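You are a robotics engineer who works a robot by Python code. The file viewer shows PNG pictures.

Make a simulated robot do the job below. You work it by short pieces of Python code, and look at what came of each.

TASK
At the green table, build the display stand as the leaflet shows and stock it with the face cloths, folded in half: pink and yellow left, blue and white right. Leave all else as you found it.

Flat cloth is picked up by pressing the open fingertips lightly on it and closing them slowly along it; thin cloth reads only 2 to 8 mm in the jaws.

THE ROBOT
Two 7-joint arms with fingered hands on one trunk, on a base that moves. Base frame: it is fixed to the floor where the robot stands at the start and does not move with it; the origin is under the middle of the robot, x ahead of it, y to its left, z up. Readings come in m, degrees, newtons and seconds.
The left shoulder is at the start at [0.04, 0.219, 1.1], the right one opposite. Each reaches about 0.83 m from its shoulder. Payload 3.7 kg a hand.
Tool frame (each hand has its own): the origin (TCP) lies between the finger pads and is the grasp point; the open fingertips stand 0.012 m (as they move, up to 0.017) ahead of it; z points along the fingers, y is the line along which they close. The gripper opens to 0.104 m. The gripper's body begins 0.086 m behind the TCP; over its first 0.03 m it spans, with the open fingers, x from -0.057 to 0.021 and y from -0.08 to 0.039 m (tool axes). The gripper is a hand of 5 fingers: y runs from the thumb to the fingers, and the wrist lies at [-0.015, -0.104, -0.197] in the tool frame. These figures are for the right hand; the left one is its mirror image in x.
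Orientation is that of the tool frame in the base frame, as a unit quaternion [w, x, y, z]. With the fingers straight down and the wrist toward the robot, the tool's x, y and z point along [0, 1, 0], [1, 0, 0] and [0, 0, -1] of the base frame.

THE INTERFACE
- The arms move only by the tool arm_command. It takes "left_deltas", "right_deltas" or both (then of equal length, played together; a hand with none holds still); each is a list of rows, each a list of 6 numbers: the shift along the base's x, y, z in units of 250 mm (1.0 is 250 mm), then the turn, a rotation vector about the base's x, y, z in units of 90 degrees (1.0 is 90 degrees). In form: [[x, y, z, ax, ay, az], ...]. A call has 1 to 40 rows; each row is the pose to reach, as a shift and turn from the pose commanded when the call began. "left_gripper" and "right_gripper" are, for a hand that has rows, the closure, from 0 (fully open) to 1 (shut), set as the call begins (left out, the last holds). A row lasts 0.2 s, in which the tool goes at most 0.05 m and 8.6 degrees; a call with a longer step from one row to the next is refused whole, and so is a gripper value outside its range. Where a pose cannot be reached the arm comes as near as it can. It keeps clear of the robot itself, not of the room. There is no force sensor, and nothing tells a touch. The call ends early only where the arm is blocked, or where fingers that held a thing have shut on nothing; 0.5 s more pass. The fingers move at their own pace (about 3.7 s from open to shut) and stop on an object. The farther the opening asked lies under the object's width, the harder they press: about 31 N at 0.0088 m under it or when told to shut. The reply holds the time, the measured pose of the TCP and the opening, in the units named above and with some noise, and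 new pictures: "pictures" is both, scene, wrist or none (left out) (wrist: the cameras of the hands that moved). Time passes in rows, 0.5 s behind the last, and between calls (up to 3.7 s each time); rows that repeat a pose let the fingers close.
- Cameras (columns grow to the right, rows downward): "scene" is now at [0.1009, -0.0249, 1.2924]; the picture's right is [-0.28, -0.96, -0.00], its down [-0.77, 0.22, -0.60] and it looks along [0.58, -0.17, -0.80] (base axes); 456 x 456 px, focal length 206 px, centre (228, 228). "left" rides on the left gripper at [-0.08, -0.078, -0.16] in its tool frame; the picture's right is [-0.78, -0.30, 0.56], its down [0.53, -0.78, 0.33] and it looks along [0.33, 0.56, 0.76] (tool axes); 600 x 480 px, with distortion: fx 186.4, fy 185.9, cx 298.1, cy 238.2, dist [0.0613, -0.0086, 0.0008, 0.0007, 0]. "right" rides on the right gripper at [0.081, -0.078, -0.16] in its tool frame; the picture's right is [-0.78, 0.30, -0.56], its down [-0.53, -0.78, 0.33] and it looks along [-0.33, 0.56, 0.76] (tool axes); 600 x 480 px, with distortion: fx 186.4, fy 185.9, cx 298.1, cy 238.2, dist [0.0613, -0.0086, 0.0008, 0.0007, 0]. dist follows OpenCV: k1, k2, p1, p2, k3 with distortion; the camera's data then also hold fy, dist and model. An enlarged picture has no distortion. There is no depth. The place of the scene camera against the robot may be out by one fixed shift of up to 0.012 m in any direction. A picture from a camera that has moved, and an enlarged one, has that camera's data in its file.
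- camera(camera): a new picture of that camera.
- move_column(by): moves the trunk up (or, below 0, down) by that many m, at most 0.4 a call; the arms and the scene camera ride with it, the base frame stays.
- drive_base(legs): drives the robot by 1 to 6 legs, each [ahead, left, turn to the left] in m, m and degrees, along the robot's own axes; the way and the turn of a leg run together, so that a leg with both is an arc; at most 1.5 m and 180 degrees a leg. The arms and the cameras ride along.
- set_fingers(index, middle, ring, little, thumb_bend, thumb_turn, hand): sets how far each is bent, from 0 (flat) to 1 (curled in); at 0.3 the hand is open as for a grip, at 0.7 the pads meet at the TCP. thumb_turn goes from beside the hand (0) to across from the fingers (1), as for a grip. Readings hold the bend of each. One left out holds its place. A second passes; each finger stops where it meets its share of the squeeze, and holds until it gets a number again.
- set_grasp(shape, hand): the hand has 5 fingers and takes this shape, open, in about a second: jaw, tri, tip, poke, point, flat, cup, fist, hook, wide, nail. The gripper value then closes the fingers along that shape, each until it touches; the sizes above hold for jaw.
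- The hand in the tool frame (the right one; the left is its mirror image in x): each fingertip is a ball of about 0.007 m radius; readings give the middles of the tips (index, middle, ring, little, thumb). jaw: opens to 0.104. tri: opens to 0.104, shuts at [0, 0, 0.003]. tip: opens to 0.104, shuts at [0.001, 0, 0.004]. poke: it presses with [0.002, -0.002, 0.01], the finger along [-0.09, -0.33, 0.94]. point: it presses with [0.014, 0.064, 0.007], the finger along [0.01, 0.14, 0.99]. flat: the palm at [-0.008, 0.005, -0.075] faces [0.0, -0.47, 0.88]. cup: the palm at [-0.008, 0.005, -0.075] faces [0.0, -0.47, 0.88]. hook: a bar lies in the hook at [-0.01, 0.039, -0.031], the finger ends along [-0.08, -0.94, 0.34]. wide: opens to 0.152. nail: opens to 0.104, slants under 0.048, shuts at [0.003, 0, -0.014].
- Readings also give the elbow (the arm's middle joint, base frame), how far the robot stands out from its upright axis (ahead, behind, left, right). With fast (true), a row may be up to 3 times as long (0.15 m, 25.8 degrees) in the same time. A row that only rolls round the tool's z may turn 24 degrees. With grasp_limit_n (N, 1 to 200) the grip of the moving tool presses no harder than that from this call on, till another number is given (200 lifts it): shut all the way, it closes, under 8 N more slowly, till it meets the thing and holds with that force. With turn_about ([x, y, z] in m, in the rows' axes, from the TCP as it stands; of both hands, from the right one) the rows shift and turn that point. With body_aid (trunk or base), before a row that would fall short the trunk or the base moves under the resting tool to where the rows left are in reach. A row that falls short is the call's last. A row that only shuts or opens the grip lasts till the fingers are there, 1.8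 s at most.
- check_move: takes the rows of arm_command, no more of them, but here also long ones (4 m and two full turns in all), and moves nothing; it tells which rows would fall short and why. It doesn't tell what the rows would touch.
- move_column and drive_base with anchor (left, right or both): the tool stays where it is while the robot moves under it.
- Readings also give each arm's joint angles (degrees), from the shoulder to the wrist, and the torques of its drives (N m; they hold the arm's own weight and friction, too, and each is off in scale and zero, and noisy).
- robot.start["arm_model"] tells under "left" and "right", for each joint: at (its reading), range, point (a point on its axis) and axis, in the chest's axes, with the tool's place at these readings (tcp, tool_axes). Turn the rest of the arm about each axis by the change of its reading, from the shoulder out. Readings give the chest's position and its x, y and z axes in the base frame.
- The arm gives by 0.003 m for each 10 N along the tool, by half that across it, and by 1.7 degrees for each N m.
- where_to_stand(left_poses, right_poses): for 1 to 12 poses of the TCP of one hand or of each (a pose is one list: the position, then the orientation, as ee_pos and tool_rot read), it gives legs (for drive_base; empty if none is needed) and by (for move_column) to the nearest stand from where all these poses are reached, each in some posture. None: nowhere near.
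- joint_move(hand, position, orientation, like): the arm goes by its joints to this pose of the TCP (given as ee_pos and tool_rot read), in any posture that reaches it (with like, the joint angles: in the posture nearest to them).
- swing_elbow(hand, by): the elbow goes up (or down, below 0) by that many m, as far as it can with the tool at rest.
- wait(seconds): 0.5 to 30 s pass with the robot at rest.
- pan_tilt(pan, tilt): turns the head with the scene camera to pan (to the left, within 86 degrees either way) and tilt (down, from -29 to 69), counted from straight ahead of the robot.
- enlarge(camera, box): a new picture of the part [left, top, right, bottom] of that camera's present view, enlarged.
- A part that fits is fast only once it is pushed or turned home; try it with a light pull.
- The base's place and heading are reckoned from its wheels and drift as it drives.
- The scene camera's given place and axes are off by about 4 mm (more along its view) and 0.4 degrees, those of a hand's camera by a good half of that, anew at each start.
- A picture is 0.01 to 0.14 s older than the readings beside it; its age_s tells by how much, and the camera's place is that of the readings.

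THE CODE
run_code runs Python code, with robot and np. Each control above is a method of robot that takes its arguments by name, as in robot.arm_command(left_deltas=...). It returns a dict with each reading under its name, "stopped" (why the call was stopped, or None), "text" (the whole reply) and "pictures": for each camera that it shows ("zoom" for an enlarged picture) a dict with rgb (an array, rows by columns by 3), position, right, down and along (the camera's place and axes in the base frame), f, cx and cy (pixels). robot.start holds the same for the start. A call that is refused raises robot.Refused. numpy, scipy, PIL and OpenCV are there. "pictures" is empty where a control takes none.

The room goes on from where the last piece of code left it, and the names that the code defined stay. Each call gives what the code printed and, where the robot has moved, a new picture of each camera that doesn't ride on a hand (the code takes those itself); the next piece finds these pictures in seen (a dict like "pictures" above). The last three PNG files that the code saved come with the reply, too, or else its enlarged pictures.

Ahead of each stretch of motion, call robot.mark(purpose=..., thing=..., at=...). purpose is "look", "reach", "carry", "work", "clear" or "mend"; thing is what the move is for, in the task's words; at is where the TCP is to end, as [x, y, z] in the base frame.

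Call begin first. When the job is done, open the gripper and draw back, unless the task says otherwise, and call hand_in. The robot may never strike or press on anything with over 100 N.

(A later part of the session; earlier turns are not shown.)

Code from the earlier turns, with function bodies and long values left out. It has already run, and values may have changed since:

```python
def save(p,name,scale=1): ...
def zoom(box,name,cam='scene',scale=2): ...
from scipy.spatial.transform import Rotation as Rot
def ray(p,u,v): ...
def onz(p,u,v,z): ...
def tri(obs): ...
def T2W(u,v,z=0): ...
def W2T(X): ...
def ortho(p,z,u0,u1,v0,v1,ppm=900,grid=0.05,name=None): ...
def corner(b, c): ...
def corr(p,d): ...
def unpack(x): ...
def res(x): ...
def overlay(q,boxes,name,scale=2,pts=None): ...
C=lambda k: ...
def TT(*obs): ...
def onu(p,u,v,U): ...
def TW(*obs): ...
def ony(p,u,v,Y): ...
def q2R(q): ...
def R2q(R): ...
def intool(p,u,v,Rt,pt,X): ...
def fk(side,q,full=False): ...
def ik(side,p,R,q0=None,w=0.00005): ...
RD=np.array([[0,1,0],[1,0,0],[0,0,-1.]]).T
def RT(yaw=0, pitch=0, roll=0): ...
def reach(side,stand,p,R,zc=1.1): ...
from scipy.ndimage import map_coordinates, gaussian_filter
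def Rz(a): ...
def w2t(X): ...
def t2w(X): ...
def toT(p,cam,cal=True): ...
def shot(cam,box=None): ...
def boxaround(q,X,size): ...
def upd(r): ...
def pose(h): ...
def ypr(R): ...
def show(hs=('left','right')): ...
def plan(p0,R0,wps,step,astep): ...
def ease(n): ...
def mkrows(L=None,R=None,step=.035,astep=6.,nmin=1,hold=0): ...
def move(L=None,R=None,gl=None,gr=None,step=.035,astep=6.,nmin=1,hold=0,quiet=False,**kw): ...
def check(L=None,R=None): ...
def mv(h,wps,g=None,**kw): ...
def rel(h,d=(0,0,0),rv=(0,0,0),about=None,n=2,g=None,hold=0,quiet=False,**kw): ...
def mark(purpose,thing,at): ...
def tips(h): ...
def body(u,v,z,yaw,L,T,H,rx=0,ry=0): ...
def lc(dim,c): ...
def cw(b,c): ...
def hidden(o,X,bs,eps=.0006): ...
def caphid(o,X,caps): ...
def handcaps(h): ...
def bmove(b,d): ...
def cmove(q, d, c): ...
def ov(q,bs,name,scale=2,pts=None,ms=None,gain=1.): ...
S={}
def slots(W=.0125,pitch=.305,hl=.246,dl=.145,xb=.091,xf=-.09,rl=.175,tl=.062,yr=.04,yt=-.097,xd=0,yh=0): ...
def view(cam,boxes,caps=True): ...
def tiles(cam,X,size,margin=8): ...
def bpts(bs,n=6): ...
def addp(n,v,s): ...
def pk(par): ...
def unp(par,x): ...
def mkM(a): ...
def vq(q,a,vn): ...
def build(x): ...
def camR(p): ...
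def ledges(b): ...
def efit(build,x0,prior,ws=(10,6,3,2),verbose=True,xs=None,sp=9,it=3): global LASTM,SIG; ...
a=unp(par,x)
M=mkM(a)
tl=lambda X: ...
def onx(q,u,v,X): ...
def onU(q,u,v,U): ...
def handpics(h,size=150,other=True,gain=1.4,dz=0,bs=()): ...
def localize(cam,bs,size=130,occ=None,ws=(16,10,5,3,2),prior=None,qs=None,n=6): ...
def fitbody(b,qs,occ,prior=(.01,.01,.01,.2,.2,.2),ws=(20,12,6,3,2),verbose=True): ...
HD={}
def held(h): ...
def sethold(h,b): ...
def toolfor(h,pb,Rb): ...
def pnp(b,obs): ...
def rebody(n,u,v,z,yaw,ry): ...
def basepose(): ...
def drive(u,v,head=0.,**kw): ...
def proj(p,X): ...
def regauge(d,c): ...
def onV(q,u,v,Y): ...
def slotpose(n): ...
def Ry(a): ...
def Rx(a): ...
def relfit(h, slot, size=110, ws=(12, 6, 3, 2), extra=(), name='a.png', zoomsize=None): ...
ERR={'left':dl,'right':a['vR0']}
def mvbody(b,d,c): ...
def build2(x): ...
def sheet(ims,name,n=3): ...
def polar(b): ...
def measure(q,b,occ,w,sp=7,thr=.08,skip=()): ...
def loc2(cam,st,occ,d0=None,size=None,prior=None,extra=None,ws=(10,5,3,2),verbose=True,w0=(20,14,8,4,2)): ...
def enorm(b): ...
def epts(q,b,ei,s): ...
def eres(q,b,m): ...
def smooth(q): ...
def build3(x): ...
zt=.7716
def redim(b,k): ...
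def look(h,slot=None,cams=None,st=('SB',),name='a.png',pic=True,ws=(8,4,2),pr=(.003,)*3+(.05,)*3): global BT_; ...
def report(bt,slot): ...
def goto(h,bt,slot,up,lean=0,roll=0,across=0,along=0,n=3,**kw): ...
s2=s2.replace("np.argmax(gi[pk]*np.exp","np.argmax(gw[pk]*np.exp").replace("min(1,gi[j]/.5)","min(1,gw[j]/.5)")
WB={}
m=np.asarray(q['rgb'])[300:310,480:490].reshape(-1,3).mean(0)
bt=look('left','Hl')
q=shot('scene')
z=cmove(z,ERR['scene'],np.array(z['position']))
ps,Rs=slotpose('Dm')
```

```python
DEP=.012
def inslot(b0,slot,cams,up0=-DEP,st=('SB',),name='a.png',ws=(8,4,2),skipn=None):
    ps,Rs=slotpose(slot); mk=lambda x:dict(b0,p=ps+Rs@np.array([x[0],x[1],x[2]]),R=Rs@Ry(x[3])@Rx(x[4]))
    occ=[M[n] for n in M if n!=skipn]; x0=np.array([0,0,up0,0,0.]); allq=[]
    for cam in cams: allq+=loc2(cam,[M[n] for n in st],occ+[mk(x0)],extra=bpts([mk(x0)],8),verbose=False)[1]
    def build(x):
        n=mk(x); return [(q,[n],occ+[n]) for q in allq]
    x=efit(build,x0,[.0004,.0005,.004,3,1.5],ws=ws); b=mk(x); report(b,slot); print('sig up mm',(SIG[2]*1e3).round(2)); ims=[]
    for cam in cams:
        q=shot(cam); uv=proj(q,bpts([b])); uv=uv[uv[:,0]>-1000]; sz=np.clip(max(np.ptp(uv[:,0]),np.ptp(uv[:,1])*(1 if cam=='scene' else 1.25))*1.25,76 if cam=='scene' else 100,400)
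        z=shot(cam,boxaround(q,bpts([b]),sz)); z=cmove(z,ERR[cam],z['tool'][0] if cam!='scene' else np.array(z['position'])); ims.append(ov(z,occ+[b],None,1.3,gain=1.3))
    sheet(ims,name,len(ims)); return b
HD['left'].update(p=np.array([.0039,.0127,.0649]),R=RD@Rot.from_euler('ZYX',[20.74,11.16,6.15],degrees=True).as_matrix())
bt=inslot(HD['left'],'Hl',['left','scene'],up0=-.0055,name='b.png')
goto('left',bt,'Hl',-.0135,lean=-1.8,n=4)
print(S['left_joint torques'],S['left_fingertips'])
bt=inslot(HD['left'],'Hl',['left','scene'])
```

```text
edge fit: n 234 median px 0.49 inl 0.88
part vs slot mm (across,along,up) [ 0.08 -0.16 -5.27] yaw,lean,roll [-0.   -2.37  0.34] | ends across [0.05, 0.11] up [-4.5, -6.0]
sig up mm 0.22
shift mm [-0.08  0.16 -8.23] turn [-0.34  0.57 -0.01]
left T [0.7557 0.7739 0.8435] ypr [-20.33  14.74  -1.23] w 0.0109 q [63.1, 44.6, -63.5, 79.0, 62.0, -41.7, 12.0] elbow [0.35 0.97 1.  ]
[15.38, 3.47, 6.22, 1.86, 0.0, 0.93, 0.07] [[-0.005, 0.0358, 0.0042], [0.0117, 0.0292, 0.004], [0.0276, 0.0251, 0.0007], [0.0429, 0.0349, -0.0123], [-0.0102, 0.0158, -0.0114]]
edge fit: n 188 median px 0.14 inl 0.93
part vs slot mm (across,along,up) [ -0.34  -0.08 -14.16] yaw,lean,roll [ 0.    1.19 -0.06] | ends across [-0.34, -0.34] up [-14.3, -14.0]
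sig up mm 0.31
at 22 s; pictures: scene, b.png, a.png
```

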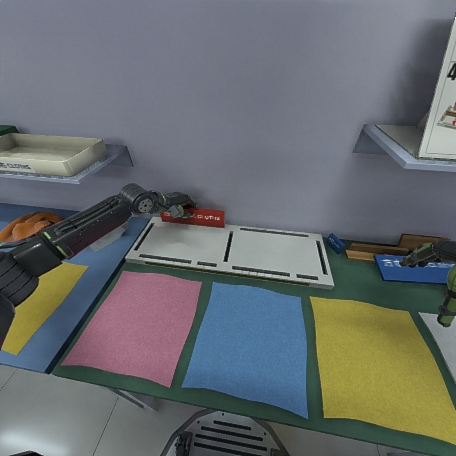

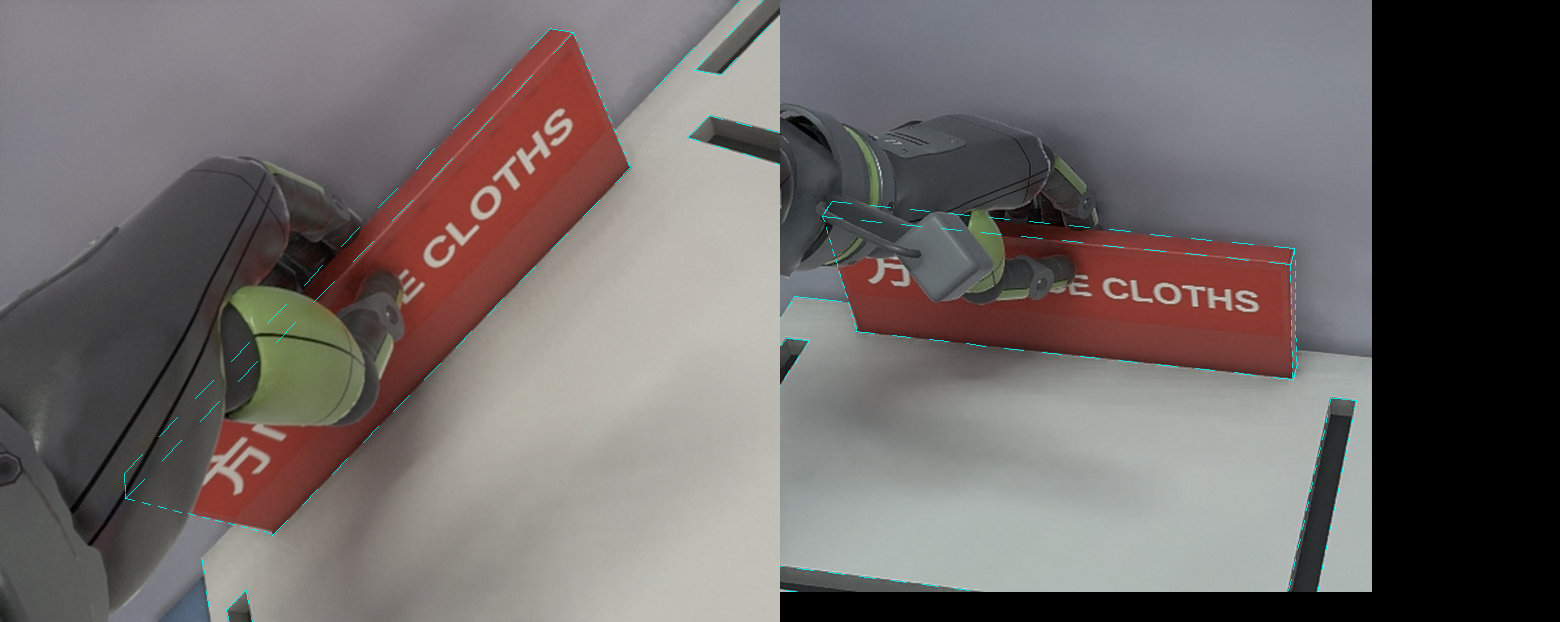

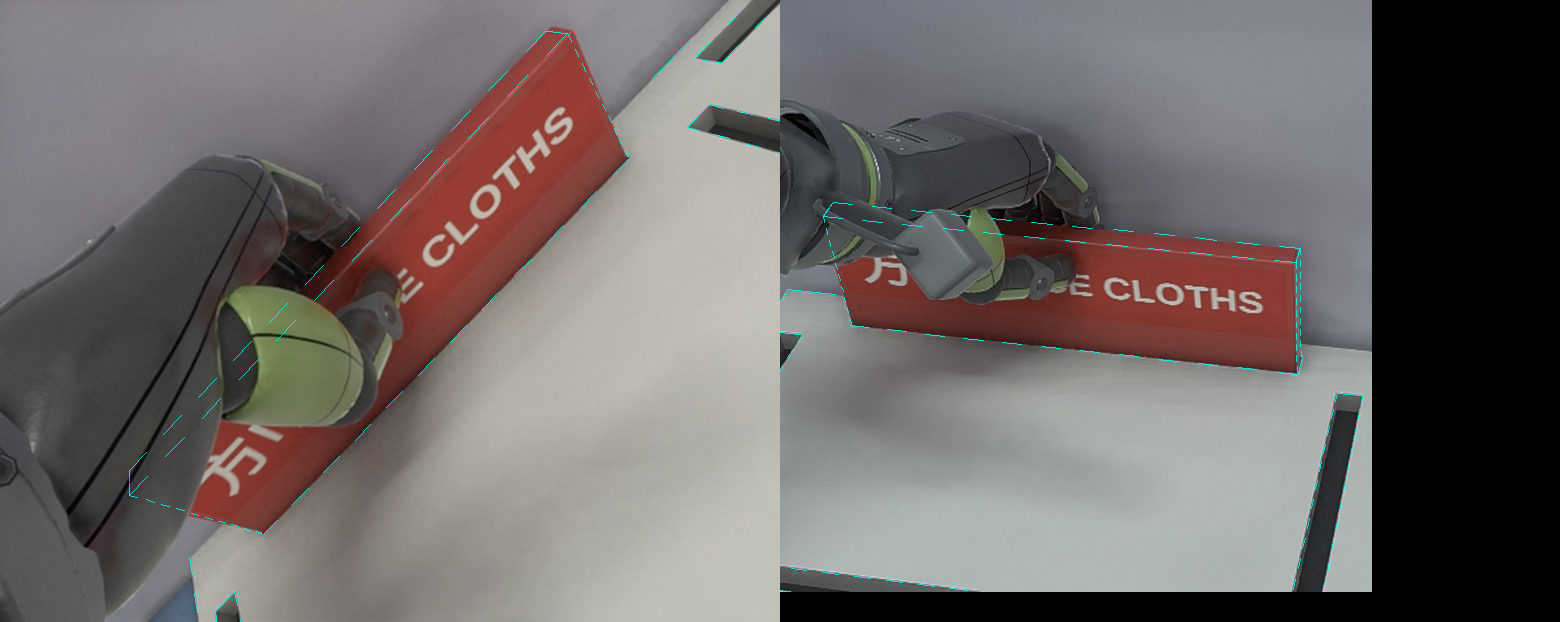

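```python
def inslot(b0,slot,cams,up0=-DEP,st=('SB',),name='a.png',ws=(6,3,2),skipn=None,leans=(-2.5,0,2.5)):
    ps,Rs=slotpose(slot); mk=lambda x:dict(b0,p=ps+Rs@np.array([x[0]+x[2]*np.radians(x[3]),x[1],x[2]]),R=Rs@Ry(x[3])@Rx(x[4]))
    occ=[M[n] for n in M if n!=skipn]; x0=np.array([0,0,up0,0,0.]); allq=[]
    for cam in cams: allq+=loc2(cam,[M[n] for n in st],occ+[mk(x0)],extra=bpts([mk(x0)],8),verbose=False)[1]
    def build(x):
        n=mk(x); return [(q,[n],occ+[n]) for q in allq]
    best=None
    for l in leans:
        xs=x0.copy(); xs[3]=l; x=efit(build,x0,[.0005,.0005,.004,3,1.5],ws=ws,xs=xs,verbose=False); b=mk(x)
        rs=np.concatenate([eres(q,b,m[0]) for q,m in zip(allq,LASTM)]); sc=np.exp(-(rs/.7)**2).sum()
        if best is None or sc>best[0]: best=(sc,b,SIG[2],len(rs))
    b=best[1]; report(b,slot); print('score',round(best[0]),'of',best[3],'sig up mm',(best[2]*1e3).round(2)); ims=[]
    for cam in cams:
        q=shot(cam); uv=proj(q,bpts([b])); uv=uv[uv[:,0]>-1000]; sz=np.clip(max(np.ptp(uv[:,0]),np.ptp(uv[:,1])*(1 if cam=='scene' else 1.25))*1.25,76 if cam=='scene' else 100,400)
        z=shot(cam,boxaround(q,bpts([b]),sz)); z=cmove(z,ERR[cam],z['tool'][0] if cam!='scene' else np.array(z['position'])); ims.append(ov(z,occ+[b],None,1.3,gain=1.3))
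    sheet(ims,name,len(ims)); return b
bt=inslot(HD['left'],'Hl',['left','scene'],up0=-.011)
report(mvbody(held('left'),ERR['left'],pose('left')[0]),'Hl')
```

```text
part vs slot mm (across,along,up) [  0.38  -0.15 -11.96] yaw,lean,roll [ 0.   -1.67 -0.02] | ends across [0.38, 0.37] up [-12.0, -11.9]
score 155 of 209 sig up mm 0.23
part vs slot mm (across,along,up) [  0.58  -0.39 -11.62] yaw,lean,roll [-0.13 -2.27 -0.3 ] | ends across [0.88, 0.28] up [-12.3, -11.0]
at 22 s; pictures: a.png
```

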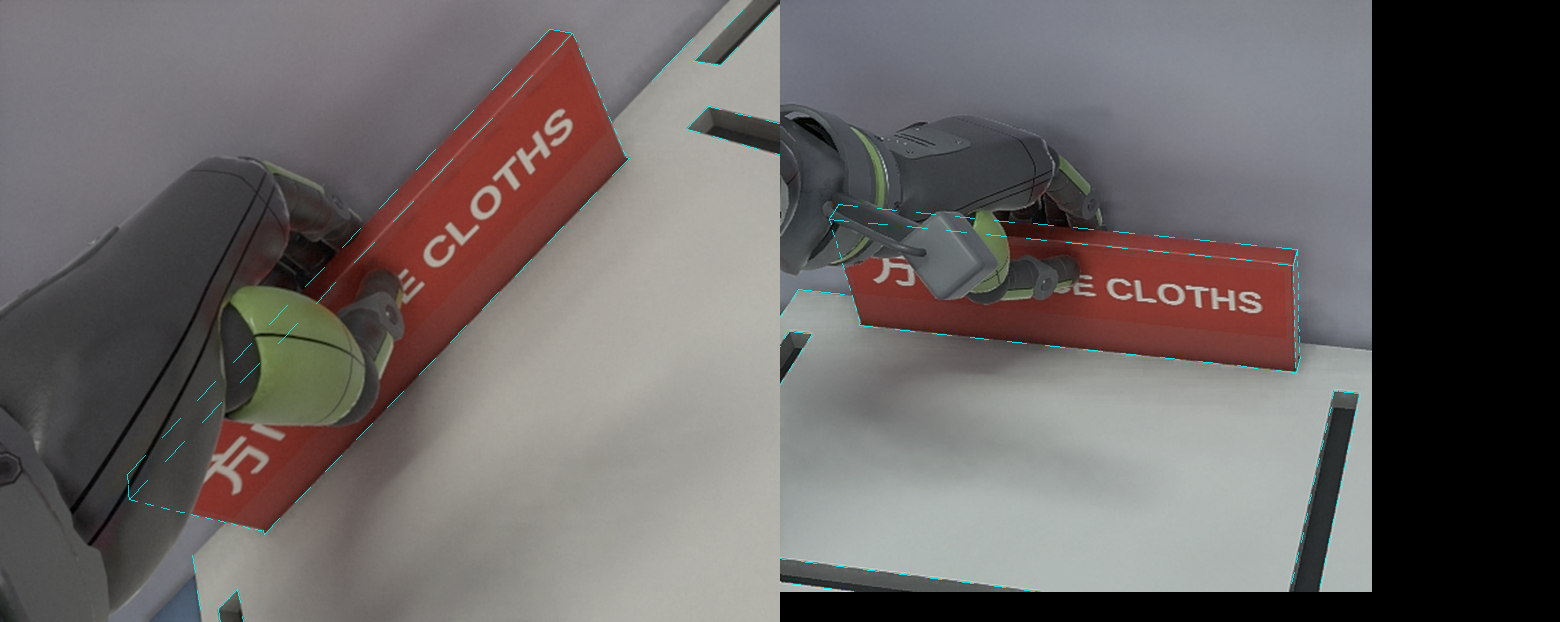

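```python
rel('left',[0,0,-.004],n=2); print(S['left_joint torques'],S['left_fingertips'])
rel('left',[0,0,.010],n=3); print(S['left_joint torques'],S['left_fingertips'])
bt=inslot(HD['left'],'Hl',['left','scene'],up0=-.010)
```

```text
left T [0.7556 0.774  0.843 ] ypr [-20.32  14.99  -1.24] w 0.011 q [62.8, 44.6, -63.4, 79.0, 61.8, -41.2, 12.0] elbow [0.35 0.97 1.  ]
[11.73, 3.47, 4.13, 1.76, -0.07, 0.21, 0.08] [[-0.005, 0.0358, 0.0042], [0.0127, 0.0302, 0.0053], [0.0276, 0.0251, 0.0007], [0.0429, 0.0349, -0.0123], [-0.0095, 0.0167, -0.0117]]
left T [0.7554 0.7747 0.8473] ypr [-20.31  14.54  -1.39] w 0.011 q [63.4, 44.8, -63.2, 79.3, 62.5, -42.4, 11.8] elbow [0.35 0.97 1.  ]
[17.38, 3.52, 7.6, 3.01, 0.06, 1.25, 0.03] [[-0.005, 0.0358, 0.0042], [0.0127, 0.0302, 0.0053], [0.0276, 0.0251, 0.0007], [0.0429, 0.0349, -0.0123], [-0.0095, 0.0167, -0.0117]]
part vs slot mm (across,along,up) [ -0.5    0.18 -11.18] yaw,lean,roll [ 0.    1.37 -0.5 ] | ends across [-0.53, -0.48] up [-12.2, -10.1]
score 155 of 185 sig up mm 0.31
at 23 s; pictures: scene, a.png
```

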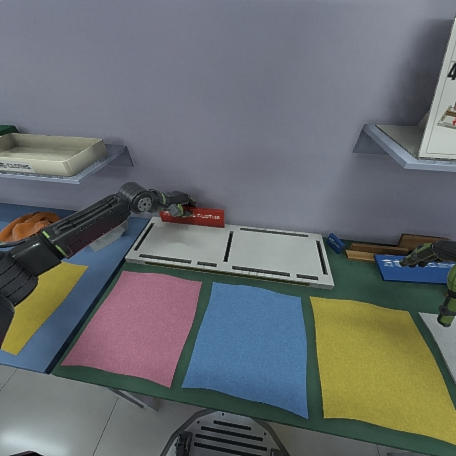

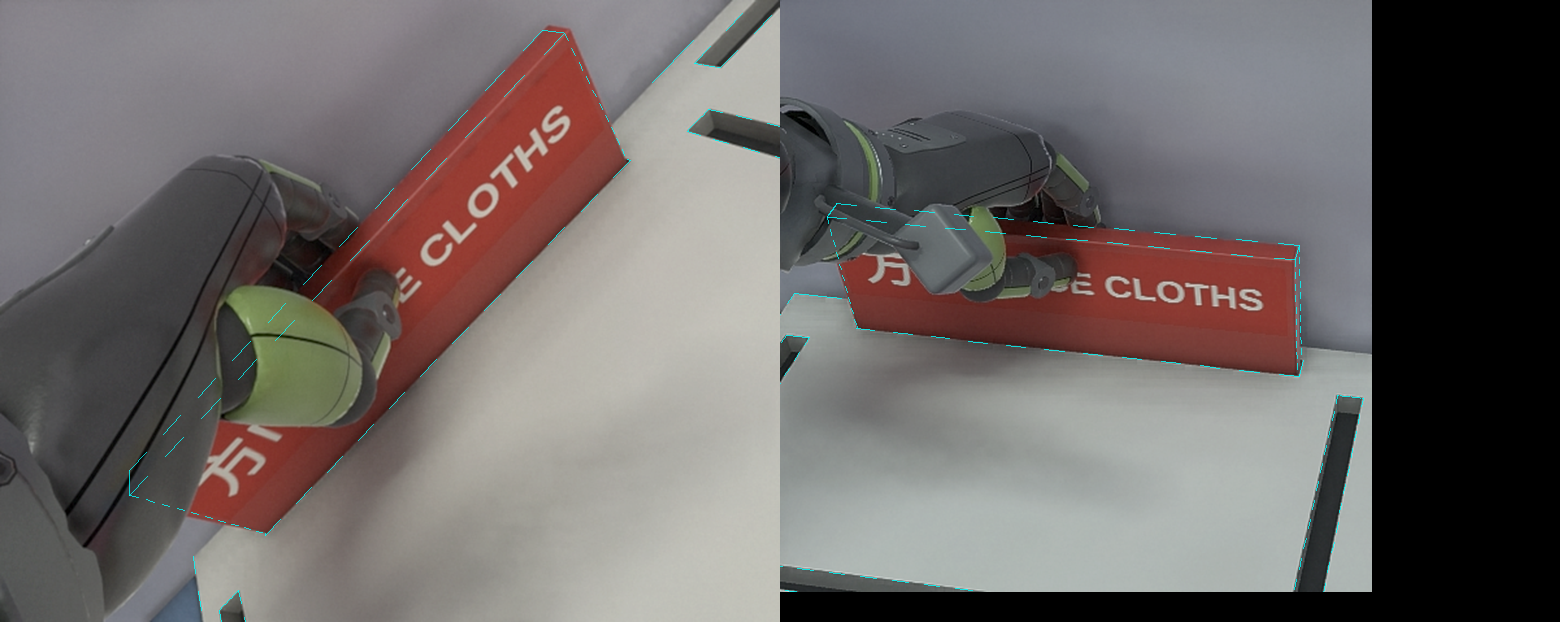

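```python
ps,Rs=slotpose('Dm'); q=shot('left'); zq=shot('left',boxaround(q,[ps+[.05,0,-.005]],100)); zq=cmove(zq,ERR['left'],zq['tool'][0])
sm=smooth(zq).sum(2)
for nm,line in dict(side=lambda d,s:ps+[.03+s*.02,-.00667,-d],end=lambda d,s:ps+[.0721,-.003+s*.002,-d]).items():
    dd=np.arange(-.003,.02,.0001); pr=np.mean([map_coordinates(sm,(proj(zq,[line(d,s) for d in dd])-.5).T[::-1],order=1) for s in np.linspace(-1,1,15)],0); g=np.abs(np.gradient(pr))
    from scipy.signal import find_peaks
    pk_=find_peaks(g,height=g.max()*.05)[0]; print(nm,[(round(dd[i]*1e3,1),round(float(g[i]),2)) for i in pk_])
ov(zq,[],'a.png',gain=2)
report(mvbody(held('left'),ERR['left'],pose('left')[0]),'Hl')
```

```text
side [(np.float64(-0.1), 1.77), (np.float64(11.9), 0.45)]
end [(np.float64(-0.0), 1.19), (np.float64(2.8), 0.09), (np.float64(12.2), 0.52), (np.float64(13.1), 0.38), (np.float64(13.4), 0.37), (np.float64(13.7), 0.35), (np.float64(14.3), 0.39), (np.float64(14.6), 0.4), (np.float64(15.9), 0.38), (np.float64(16.2), 0.38), (np.float64(16.5), 0.39), (np.float64(17.5), 0.36), (np.float64(17.8), 0.37)]
part vs slot mm (across,along,up) [-0.24 -0.01 -8.55] yaw,lean,roll [-0.18 -2.01 -0.35] | ends across [0.16, -0.64] up [-9.3, -7.8]
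at 23 s; pictures: a.png
```

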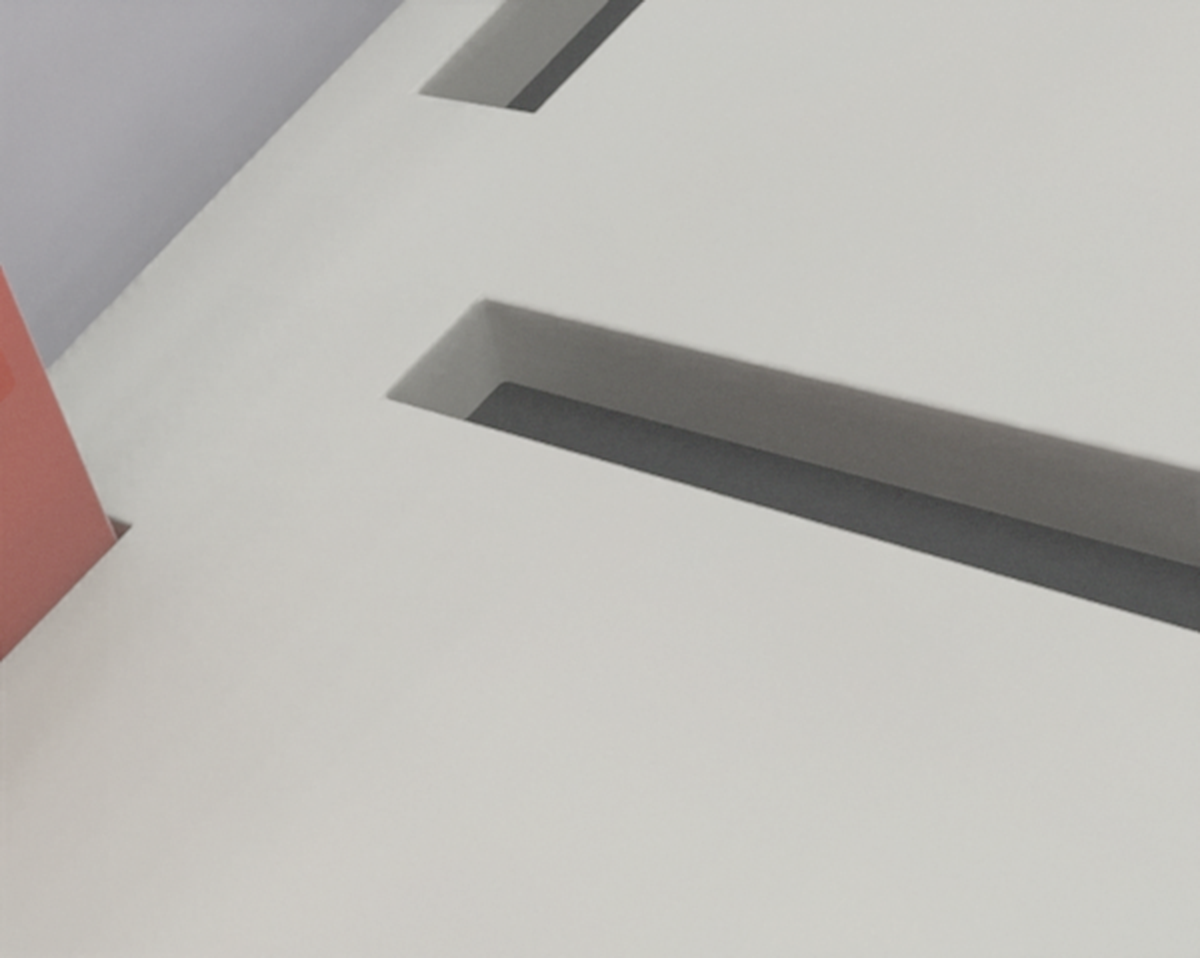

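```python
mark('work','red header',pose('left')[0]+[0,0,-.004])
rel('left',[0,0,-.0035-.022],n=6); print(S['left_joint torques'],S['left_fingertips'])
rel('left',[0,0,.022+.003],n=5); print(S['left_joint torques'],S['left_fingertips'])
bt=inslot(HD['left'],'Hl',['left','scene'],up0=-.011,leans=(-3.5,-2,0))
```

```text
left T [0.7562 0.7741 0.8395] ypr [-19.99  16.39  -1.61] w 0.0134 q [61.6, 44.5, -62.7, 78.4, 61.6, -39.2, 11.6] elbow [0.35 0.97 0.99]
[4.45, 1.08, -1.26, 0.67, 0.03, -1.44, -0.21] [[-0.0046, 0.0405, 0.004], [0.0118, 0.0311, 0.0039], [0.0266, 0.0263, 0.0], [0.0429, 0.0349, -0.0123], [-0.0082, 0.0186, -0.014]]
left T [0.7553 0.7739 0.8468] ypr [-20.36  14.37  -1.43] w 0.0118 q [63.1, 44.6, -62.6, 79.2, 62.4, -42.7, 11.6] elbow [0.35 0.97 1.  ]
[17.69, 4.22, 7.55, 2.7, -0.18, 1.35, 0.02] [[-0.005, 0.038, 0.004], [0.0119, 0.0298, 0.0045], [0.0266, 0.0263, 0.0], [0.0429, 0.0349, -0.0123], [-0.0091, 0.0177, -0.0136]]
part vs slot mm (across,along,up) [ 0.3   0.32 -7.7 ] yaw,lean,roll [ 0.   -1.34  1.  ] | ends across [0.25, 0.35] up [-5.6, -9.8]
score 158 of 201 sig up mm 0.22
at 27 s; pictures: scene, a.png
```

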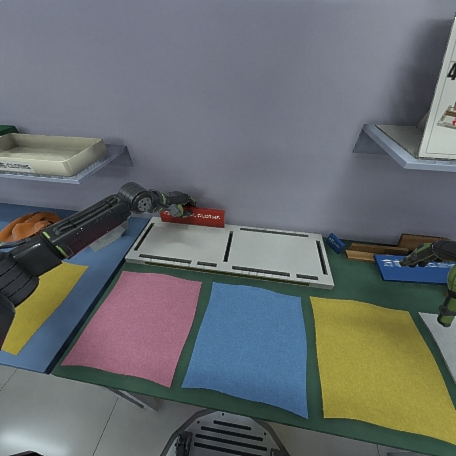

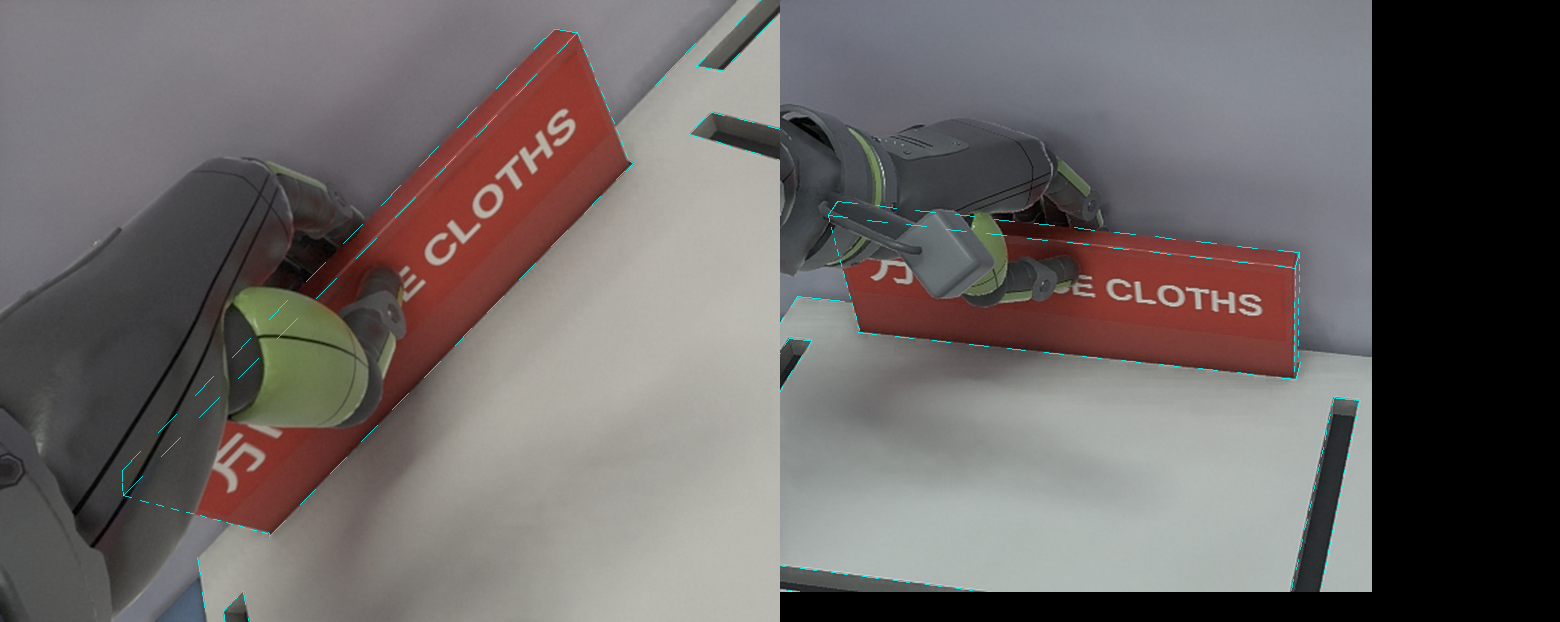

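```python
rel('left',[0,0,-.0045],n=2)
mark('clear','red header',pose('left')[0]+[-.1,0,.07])
r=upd(robot.set_fingers(index=.46,middle=.51,ring=.54,thumb_bend=.6,hand='left')); print(S['left_bend'],tips('left'))
p,R=pose('left')
r=move(L=[(p+[-.002,0,.015],R),(p+[-.008,0,.04],R),(p+[-.06,0,.065],R),([.60,.76,.93],RT(-10,10))],step=.025)
M['RH']=inslot(HD.pop('left'),'Hl',['left','scene'],up0=-.012,leans=(-5,-2,0,2,5))
```

```text
left T [0.7551 0.7739 0.8431] ypr [-20.3   14.48  -1.49] w 0.0118 q [62.7, 44.5, -62.6, 79.0, 62.3, -42.2, 11.4] elbow [0.35 0.97 1.  ]
[0.46, 0.52, 0.54, 0.5, 0.55, 1.0] [[0.7879 0.7551 0.8476]
 [0.7879 0.7729 0.8461]
 [0.7914 0.7906 0.8494]
 [0.7994 0.8037 0.8621]
 [0.7372 0.7777 0.8345]]
left T [0.5997 0.7599 0.9295] ypr [-10.05  10.18   0.22] w 0.045 q [65.5, 61.1, -59.3, 122.7, 50.2, -71.0, 48.6] elbow [0.29 1.03 1.04]
part vs slot mm (across,along,up) [  0.24   0.46 -11.38] yaw,lean,roll [-0.   -0.11 -0.04] | ends across [0.24, 0.24] up [-11.5, -11.3]
score 227 of 268 sig up mm 0.42
at 32 s; pictures: scene, a.png
```

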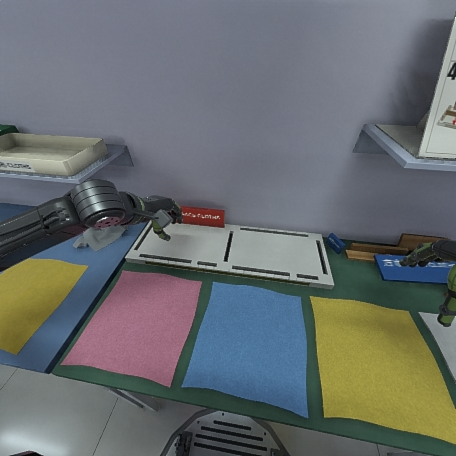

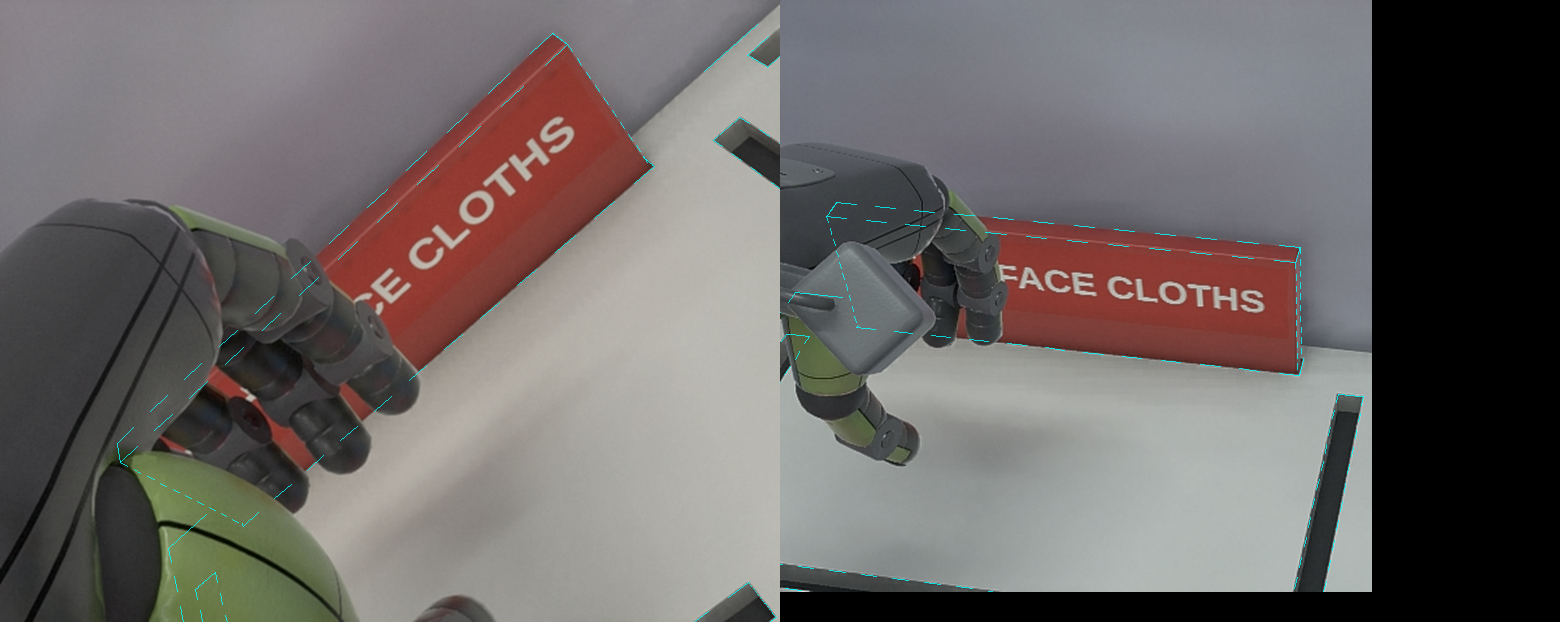

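```python
M['RH']=dict(M['RH'],p=slotpose('Hl')[0]-[0,0,DEP],R=slotpose('Hl')[1])
SREF={'scene':ERR['scene'].copy()}
mark('mend','blue header',[.48,-.08,.972])
r=drive(.11,.24,0)
r=upd(robot.pan_tilt(pan=0,tilt=44))
allb=list(M.values())
ds,Vs=loc2('scene',[M['SB']],allb,prior=[.01]*3+[.012]*3,w0=(8,8,4,2))
ERR['right']=np.zeros(6)
dl,Vl=loc2('left',[M['SB']],allb,prior=[.008]*3+[.012]*3)
q=shot('scene'); ov(cmove(q,ds,np.array(q['position'])),allb,'a.png'); q=shot('right'); ov(q,allb,'b.png'); show()
```

```text
base (array([0.1106, 0.241 ]), np.float64(-0.49817174875402515))
edge fit: n 830 median px 0.08 inl 1.0
scene true-told mm [ 0.8 -6.3 -0.3] deg [-0.19 -0.13  0.19] sig [0.4  0.87 0.8 ]
edge fit: n 1221 median px 0.13 inl 1.0
left true-told mm [-0.5  1.8 -0.7] deg [-0.09  0.04  0.27] sig [0.08 0.19 0.11]
left T [0.6095 0.4559 0.9297] ypr [-11.37  10.26   0.02] w 0.045 q [65.5, 61.0, -59.3, 122.6, 50.3, -71.0, 48.6] elbow [0.31 0.73 1.04]
right T [ 0.4758 -0.0763  0.9726] ypr [-0.19 -0.3   0.37] w 0.1037 q [9.9, 101.4, 2.2, 136.7, 78.7, -65.2, 52.0] elbow [ 0.15 -0.29  1.17]
at 35 s; pictures: scene, a.png, b.png
```

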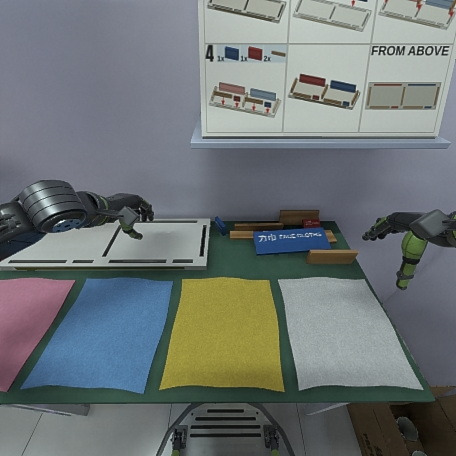

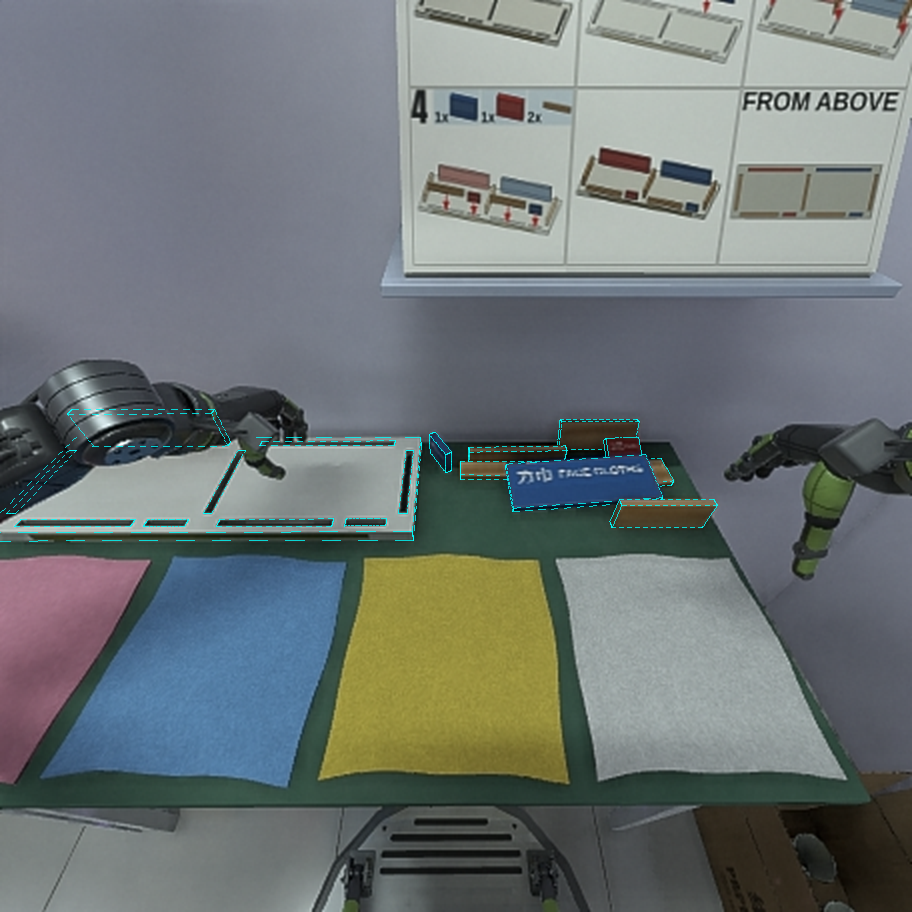

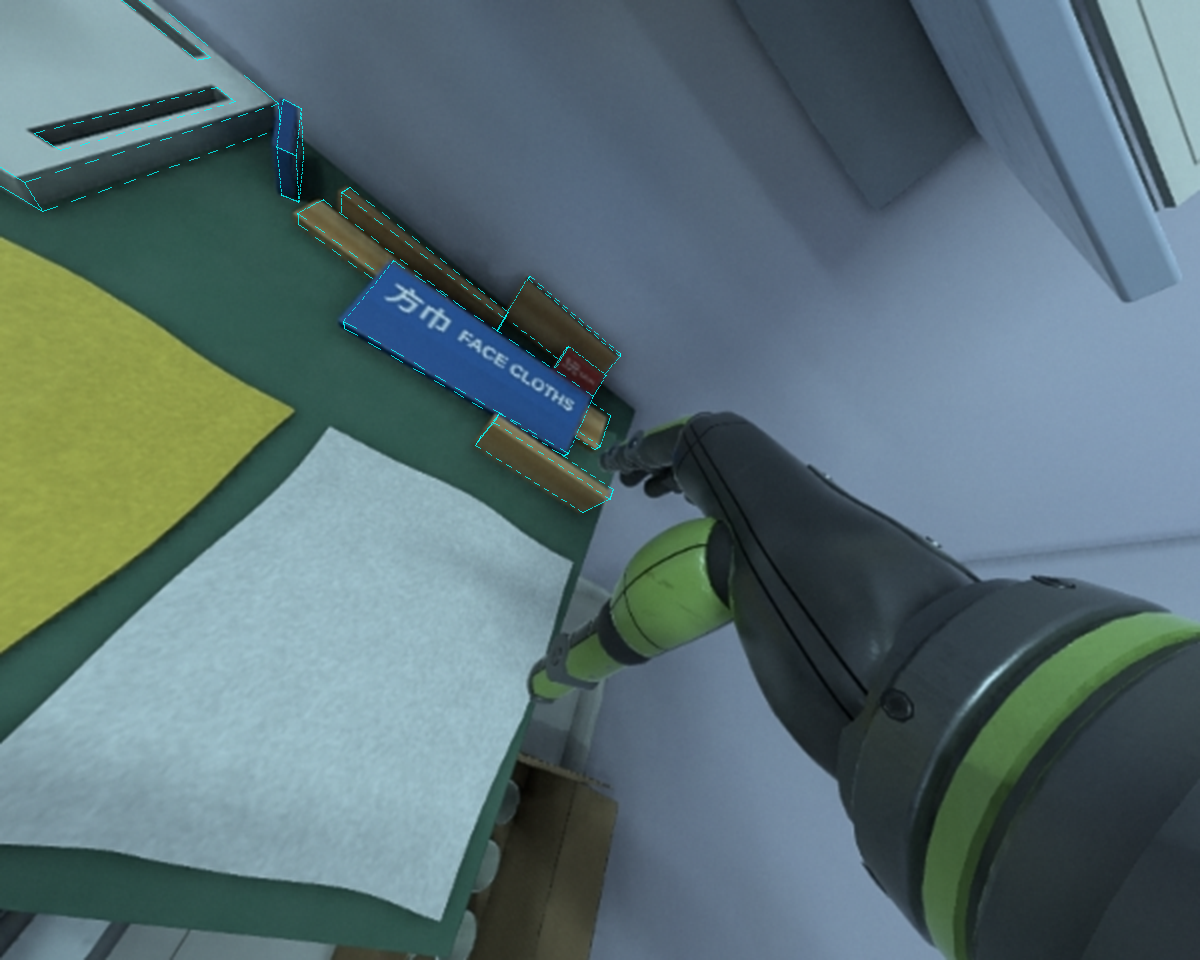

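```python
dr,Vr=loc2('right',[M[n] for n in('SB','BH','D1','BT','D3')],allb,prior=[.006]*3+[.01]*3)
def regauge2(d,c):
    # move the robot's frame by d (about c) and take it out of all camera errors
    regauge(d,c)
    for cam in ERR:
        cc=pose(cam)[0] if cam!='scene' else np.array(shot('scene')['position'])
        ERR[cam]=ERR[cam]-np.r_[d[:2]+np.cross([0,0,d[5]],cc-c)[:2],0,0,0,d[5]]
for n in('BH','D1','RT','D3','R2','BT'):
    print(n,end=' '); M[n]=fitbody(M[n],Vr+loc2('scene',[M['SB'],M['BH']],allb,extra=bpts([M[n]]),verbose=False)[1],[M[k] for k in M if k!=n],prior=(.002,)*3+(.03,)*3,ws=(5,3,2))
regauge2(dr-a['vR0'],pose('right')[0]); print(ERR)
JAW={0:np.array([[.0065,.058,.003],[-.0105,.0596,.0045],[-.0274,.059,0],[-.043,.057,-.019],[0,-.0586,.003]]),1:np.array([[.006,.007,.004],[-.011,.007,.004],[-.027,.008,0],[-.042,.01,-.012],[0,-.008,.003]])}
def handpts(h,p,R,g=None,tp=None):
    m=1 if h=='right' else -1
    if tp is None: tp=JAW[0]*(1-g)+JAW[1]*g
    else: tp=np.array(tp)*[m,1,1]
    out=[]
    def seg(A,B_,r0,r1,nm):
        for s in np.linspace(0,1,6): out.append((A+(B_-A)*s,r0+(r1-r0)*s,nm))
    for i,(x,L_) in enumerate(((.008,.0795),(-.011,.084),(-.028,.080),(-.045,.063))):
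        mc=np.array([x,.030,-.07+(.003 if i==3 else 0)]); d=tp[i]-mc; ln=np.linalg.norm(d); bl=.8*np.sqrt(max(L_**2-ln**2,0))/2; nr=np.array([0,d[2],-d[1]])/ln
        pip=mc+.5*d+bl*nr; dip=mc+.84*d+.62*bl*nr; seg(mc,pip,.011,.009,'f%d'%i); seg(pip,dip,.009,.008,'f%d'%i); seg(dip,tp[i],.008,.0075,'f%d'%i)
    cm=np.array([0,-.03,-.085]); d=tp[4]-cm; ln=np.linalg.norm(d); bl=.8*np.sqrt(max(.094**2-ln**2,0))/2; nr=-np.array([0,d[2],-d[1]])/ln
    mp=cm+.5*d+bl*nr; ip=cm+.8*d+.7*bl*nr; seg(cm,mp,.019,.014,'th'); seg(mp,ip,.011,.010,'th'); seg(ip,tp[4],.010,.008,'th')
    for x in(0,-.018,-.036): seg(np.array([x,.02,-.08]),np.array([x,-.04,-.12]),.021,.024,'palm')
    seg(np.array([-.015,-.045,-.12]),np.array([-.015,-.104,-.197]),.04,.055,'wrist'); seg(np.array([.02,-.085,-.17]),np.array([.085,-.084,-.168]),.012,.024,'cam')
    P_=np.array([o[0] for o in out])*[m,1,1]
    return p+P_@R.T,np.array([o[1] for o in out]),[o[2] for o in out]
def aabb(u0,u1,v0,v1,z0,z1): return body((u0+u1)/2,(v0+v1)/2,z0,0,v1-v0,u1-u0,z1-z0)
ROOM={'table':aabb(.277,.8115,-.183,2,.74,zt),'wall':aabb(.8175,.9,-1,2,0,2),'shelf':aabb(.588,.82,-.17,.301,1.145,1.17),'plate1':aabb(.812,.82,-.17,.301,1.087,1.15),'leaflet':aabb(.61,.82,-.15,.28,1.16,1.5),'shelf2':aabb(.585,.82,.963,2,1.056,1.16),'plate2':aabb(.81,.82,.963,2,.998,1.06)}
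def sdist(b,X):
    l=(X-b['p'])@b['R']-[0,0,b['dim'][2]/2]; d=np.abs(l)-b['dim']/2; return np.linalg.norm(np.maximum(d,0),axis=1)+np.minimum(d.max(1),0)
def clear(h,p,R,g=None,tp=None,lim=.02,skip=(),out=None,extra={}):
    X,rr,nm=handpts(h,p,R,g,tp); res={}
    for n,b in {**M,**ROOM,**extra}.items():
        if n in skip: continue
        d=sdist(b,X)-rr; i=np.argmin(d)
        if d[i]<lim: res[n]=(float(round(d[i]*1e3,1)),nm[i])
    return res
def pathclear(h,wps,g=None,tp=None,lim=.02,skip=(),carry=False,start=None):
    p0,R0=start or pose(h); f,_=plan(p0,R0,wps,.035,6); res={}
    for s in np.linspace(0,1,50):
        y=f(s); p=p0+y[:3]+ERR[h][:3]; R=Rot.from_rotvec(y[3:]).as_matrix()@R0
        cur=clear(h,p,R,g,tp,lim,skip)
        if carry:
            X=bpts([dict(HD[h],p=p+R@HD[h]['p'],R=R@HD[h]['R'])],12)
            for n,b in {**M,**ROOM}.items():
                if n not in skip and sdist(b,X).min()<lim: cur['part-'+n]=(float(round(sdist(b,X).min()*1e3,1)),'')
        for n,v in cur.items():
            if n not in res or v[0]<res[n][0]: res[n]=v+(float(round(s,2)),)
    print('clearance mm',res)
b=M['BH']; Rg=np.c_[b['R'][:,1],b['R'][:,2],b['R'][:,0]]; pg=b['p']+b['R']@np.array([-.0045,-.008,b['dim'][2]/2]); print(pg,ypr(Rg))
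for g in(0,.05,.17): print(g,clear('right',pg,Rg,g))
```

```text
edge fit: n 2497 median px 0.22 inl 0.97
right true-told mm [ 3.3 -4.3 -0.6] deg [ 0.03 -0.07  0.34] sig [0.1  0.14 0.11]
BH edge fit: n 806 median px 0.11 inl 0.97
body p [0.6489 0.017  0.7812] yaw,pitch(top to wall+),roll [ -8.64  78.8  -11.96] sig mm [0.13 0.07 0.14] [0.12 0.09 0.1 ]
D1 edge fit: n 527 median px 0.11 inl 0.99
body p [ 0.6156 -0.0862  0.7716] yaw,pitch(top to wall+),roll [-0.02 -0.07  0.01] sig mm [0.21 0.12 0.3 ] [0.16 0.11 0.11]
RT edge fit: n 163 median px 0.17 inl 1.0
body p [ 0.7512 -0.0755  0.777 ] yaw,pitch(top to wall+),roll [ 1.82 60.72  0.36] sig mm [0.55 0.17 0.49] [0.54 1.41 0.58]
D3 edge fit: n 361 median px 0.17 inl 1.0
body p [ 0.7918 -0.0334  0.7743] yaw,pitch(top to wall+),roll [ 0.25 21.34  0.15] sig mm [0.45 0.14 0.36] [0.33 0.39 0.43]
R2 edge fit: n 413 median px 0.15 inl 0.98
body p [0.7564 0.1212 0.7718] yaw,pitch(top to wall+),roll [ 1.36 -0.48  0.23] sig mm [0.45 0.15 0.41] [0.31 0.45 0.33]
BT edge fit: n 237 median px 0.19 inl 0.95
body p [0.7598 0.2588 0.7721] yaw,pitch(top to wall+),roll [119.53   0.02  -0.03] sig mm [0.29 0.2  0.28] [0.23 0.25 0.14]
{'left': array([-0.0012,  0.0052, -0.0007, -0.0015,  0.0006,  0.0003]), 'right': array([ 0.0003, -0.0003, -0.0006,  0.0005, -0.0012,  0.0015]), 'scene': array([-0.0007, -0.0017, -0.0009, -0.0025, -0.0026, -0.0006])}
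[0.6905 0.0117 0.794 ] [ 3.5434 10.9492 -2.3483]
0 {'BH': (6.7, 'th'), 'D1': (13.0, 'th'), 'D2': (10.0, 'f1'), 'R2': (5.9, 'f0'), 'table': (0.4, 'th')}
0.05 {'BH': (4.8, 'th'), 'D1': (12.9, 'th'), 'D2': (9.5, 'f1'), 'R2': (7.1, 'f0'), 'table': (0.8, 'th')}
0.17 {'BH': (-1.0, 'f0'), 'D1': (13.2, 'th'), 'D2': (8.3, 'f1'), 'R2': (10.5, 'f0'), 'table': (2.0, 'th')}
at 35 s; pictures: 612_zoom.png, 613_zoom.png, 614_zoom.png
```

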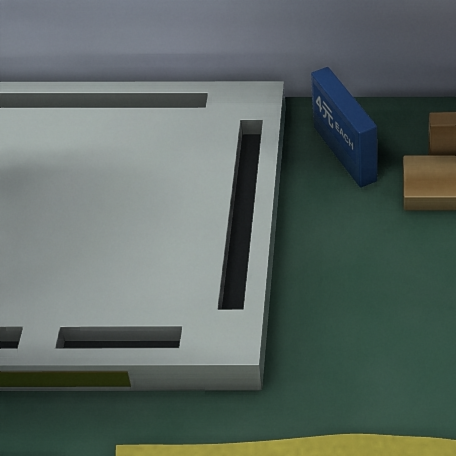

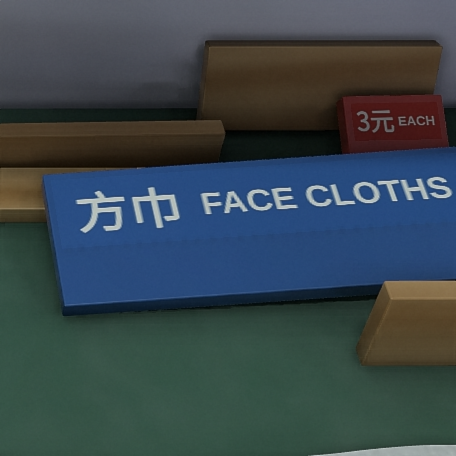

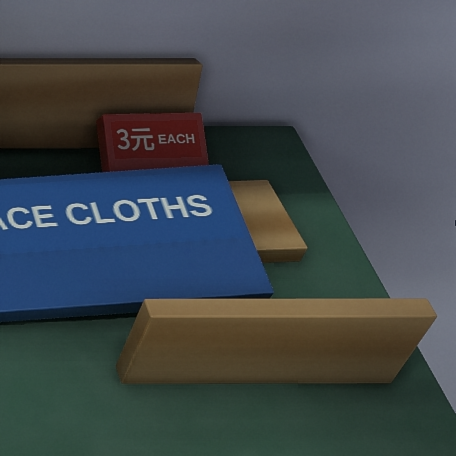

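```python
def gp(b,al=0,depth=-.0045,up=None):
    return b['p']+b['R']@np.array([depth,al,b['dim'][2]/2 if up is None else up])
Rg=Rg@Rx(1.5); pg=gp(b,-.009,-.005); print(ypr(Rg),clear('right',pg,Rg,.06))
pre=pg-Rg[:,2]*.03
wps=[([.58,-.02,.905],RT(2,5)),(pre+[-.02,0,.025],Rg),(pre,Rg)]
pathclear('right',wps,.06,lim=.04); check(R=wps)
mark('reach','blue header',pg)
move(R=wps,gr=.06,step=.03)
dr,Vr=loc2('right',[M[n] for n in('BH','D1','R2','D3','BT','SB')],list(M.values()))
q=shot('right'); ov(cmove(q,dr,q['tool'][0]),list(M.values()),'a.png',gain=1.3); print(S['right_fingertips'])
```

```text
[ 3.4811  9.4505 -2.3373] {'BH': (4.4, 'th'), 'D1': (12.6, 'th'), 'D2': (8.3, 'f1'), 'R2': (8.1, 'f0'), 'table': (2.9, 'th')}
clearance mm {'D1': (14.4, 'th', 0.96), 'BH': (19.0, 'f1', 1.0), 'R2': (22.5, 'f0', 1.0), 'table': (31.9, 'th', 1.0), 'D2': (37.3, 'f1', 1.0)}
every row is in reach
right fingertips at the last pose, as now bent (base frame): [[0.719, -0.173, 0.831], [0.716, -0.19, 0.831], [0.712, -0.206, 0.836], [0.704, -0.219, 0.855], [0.605, -0.155, 0.813]]
right T [0.6849 0.0122 0.8249] ypr [ 3.71  9.55 -2.43] w 0.0957 q [-66.4, 141.8, 37.0, 103.2, 35.4, -37.2, 99.0] elbow [ 0.39 -0.17  1.19]
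edge fit: n 1688 median px 0.31 inl 0.9
right true-told mm [ 5.2 -0.5 -2.7] deg [-0.69 -0.39  0.21] sig [0.02 0.04 0.04]
[[0.0064, 0.0549, 0.0038], [-0.011, 0.0559, 0.0041], [-0.0272, 0.057, 0.0008], [-0.0427, 0.0541, -0.0178], [0.0003, -0.0574, 0.0023]]
at 38 s; pictures: scene, a.png
```

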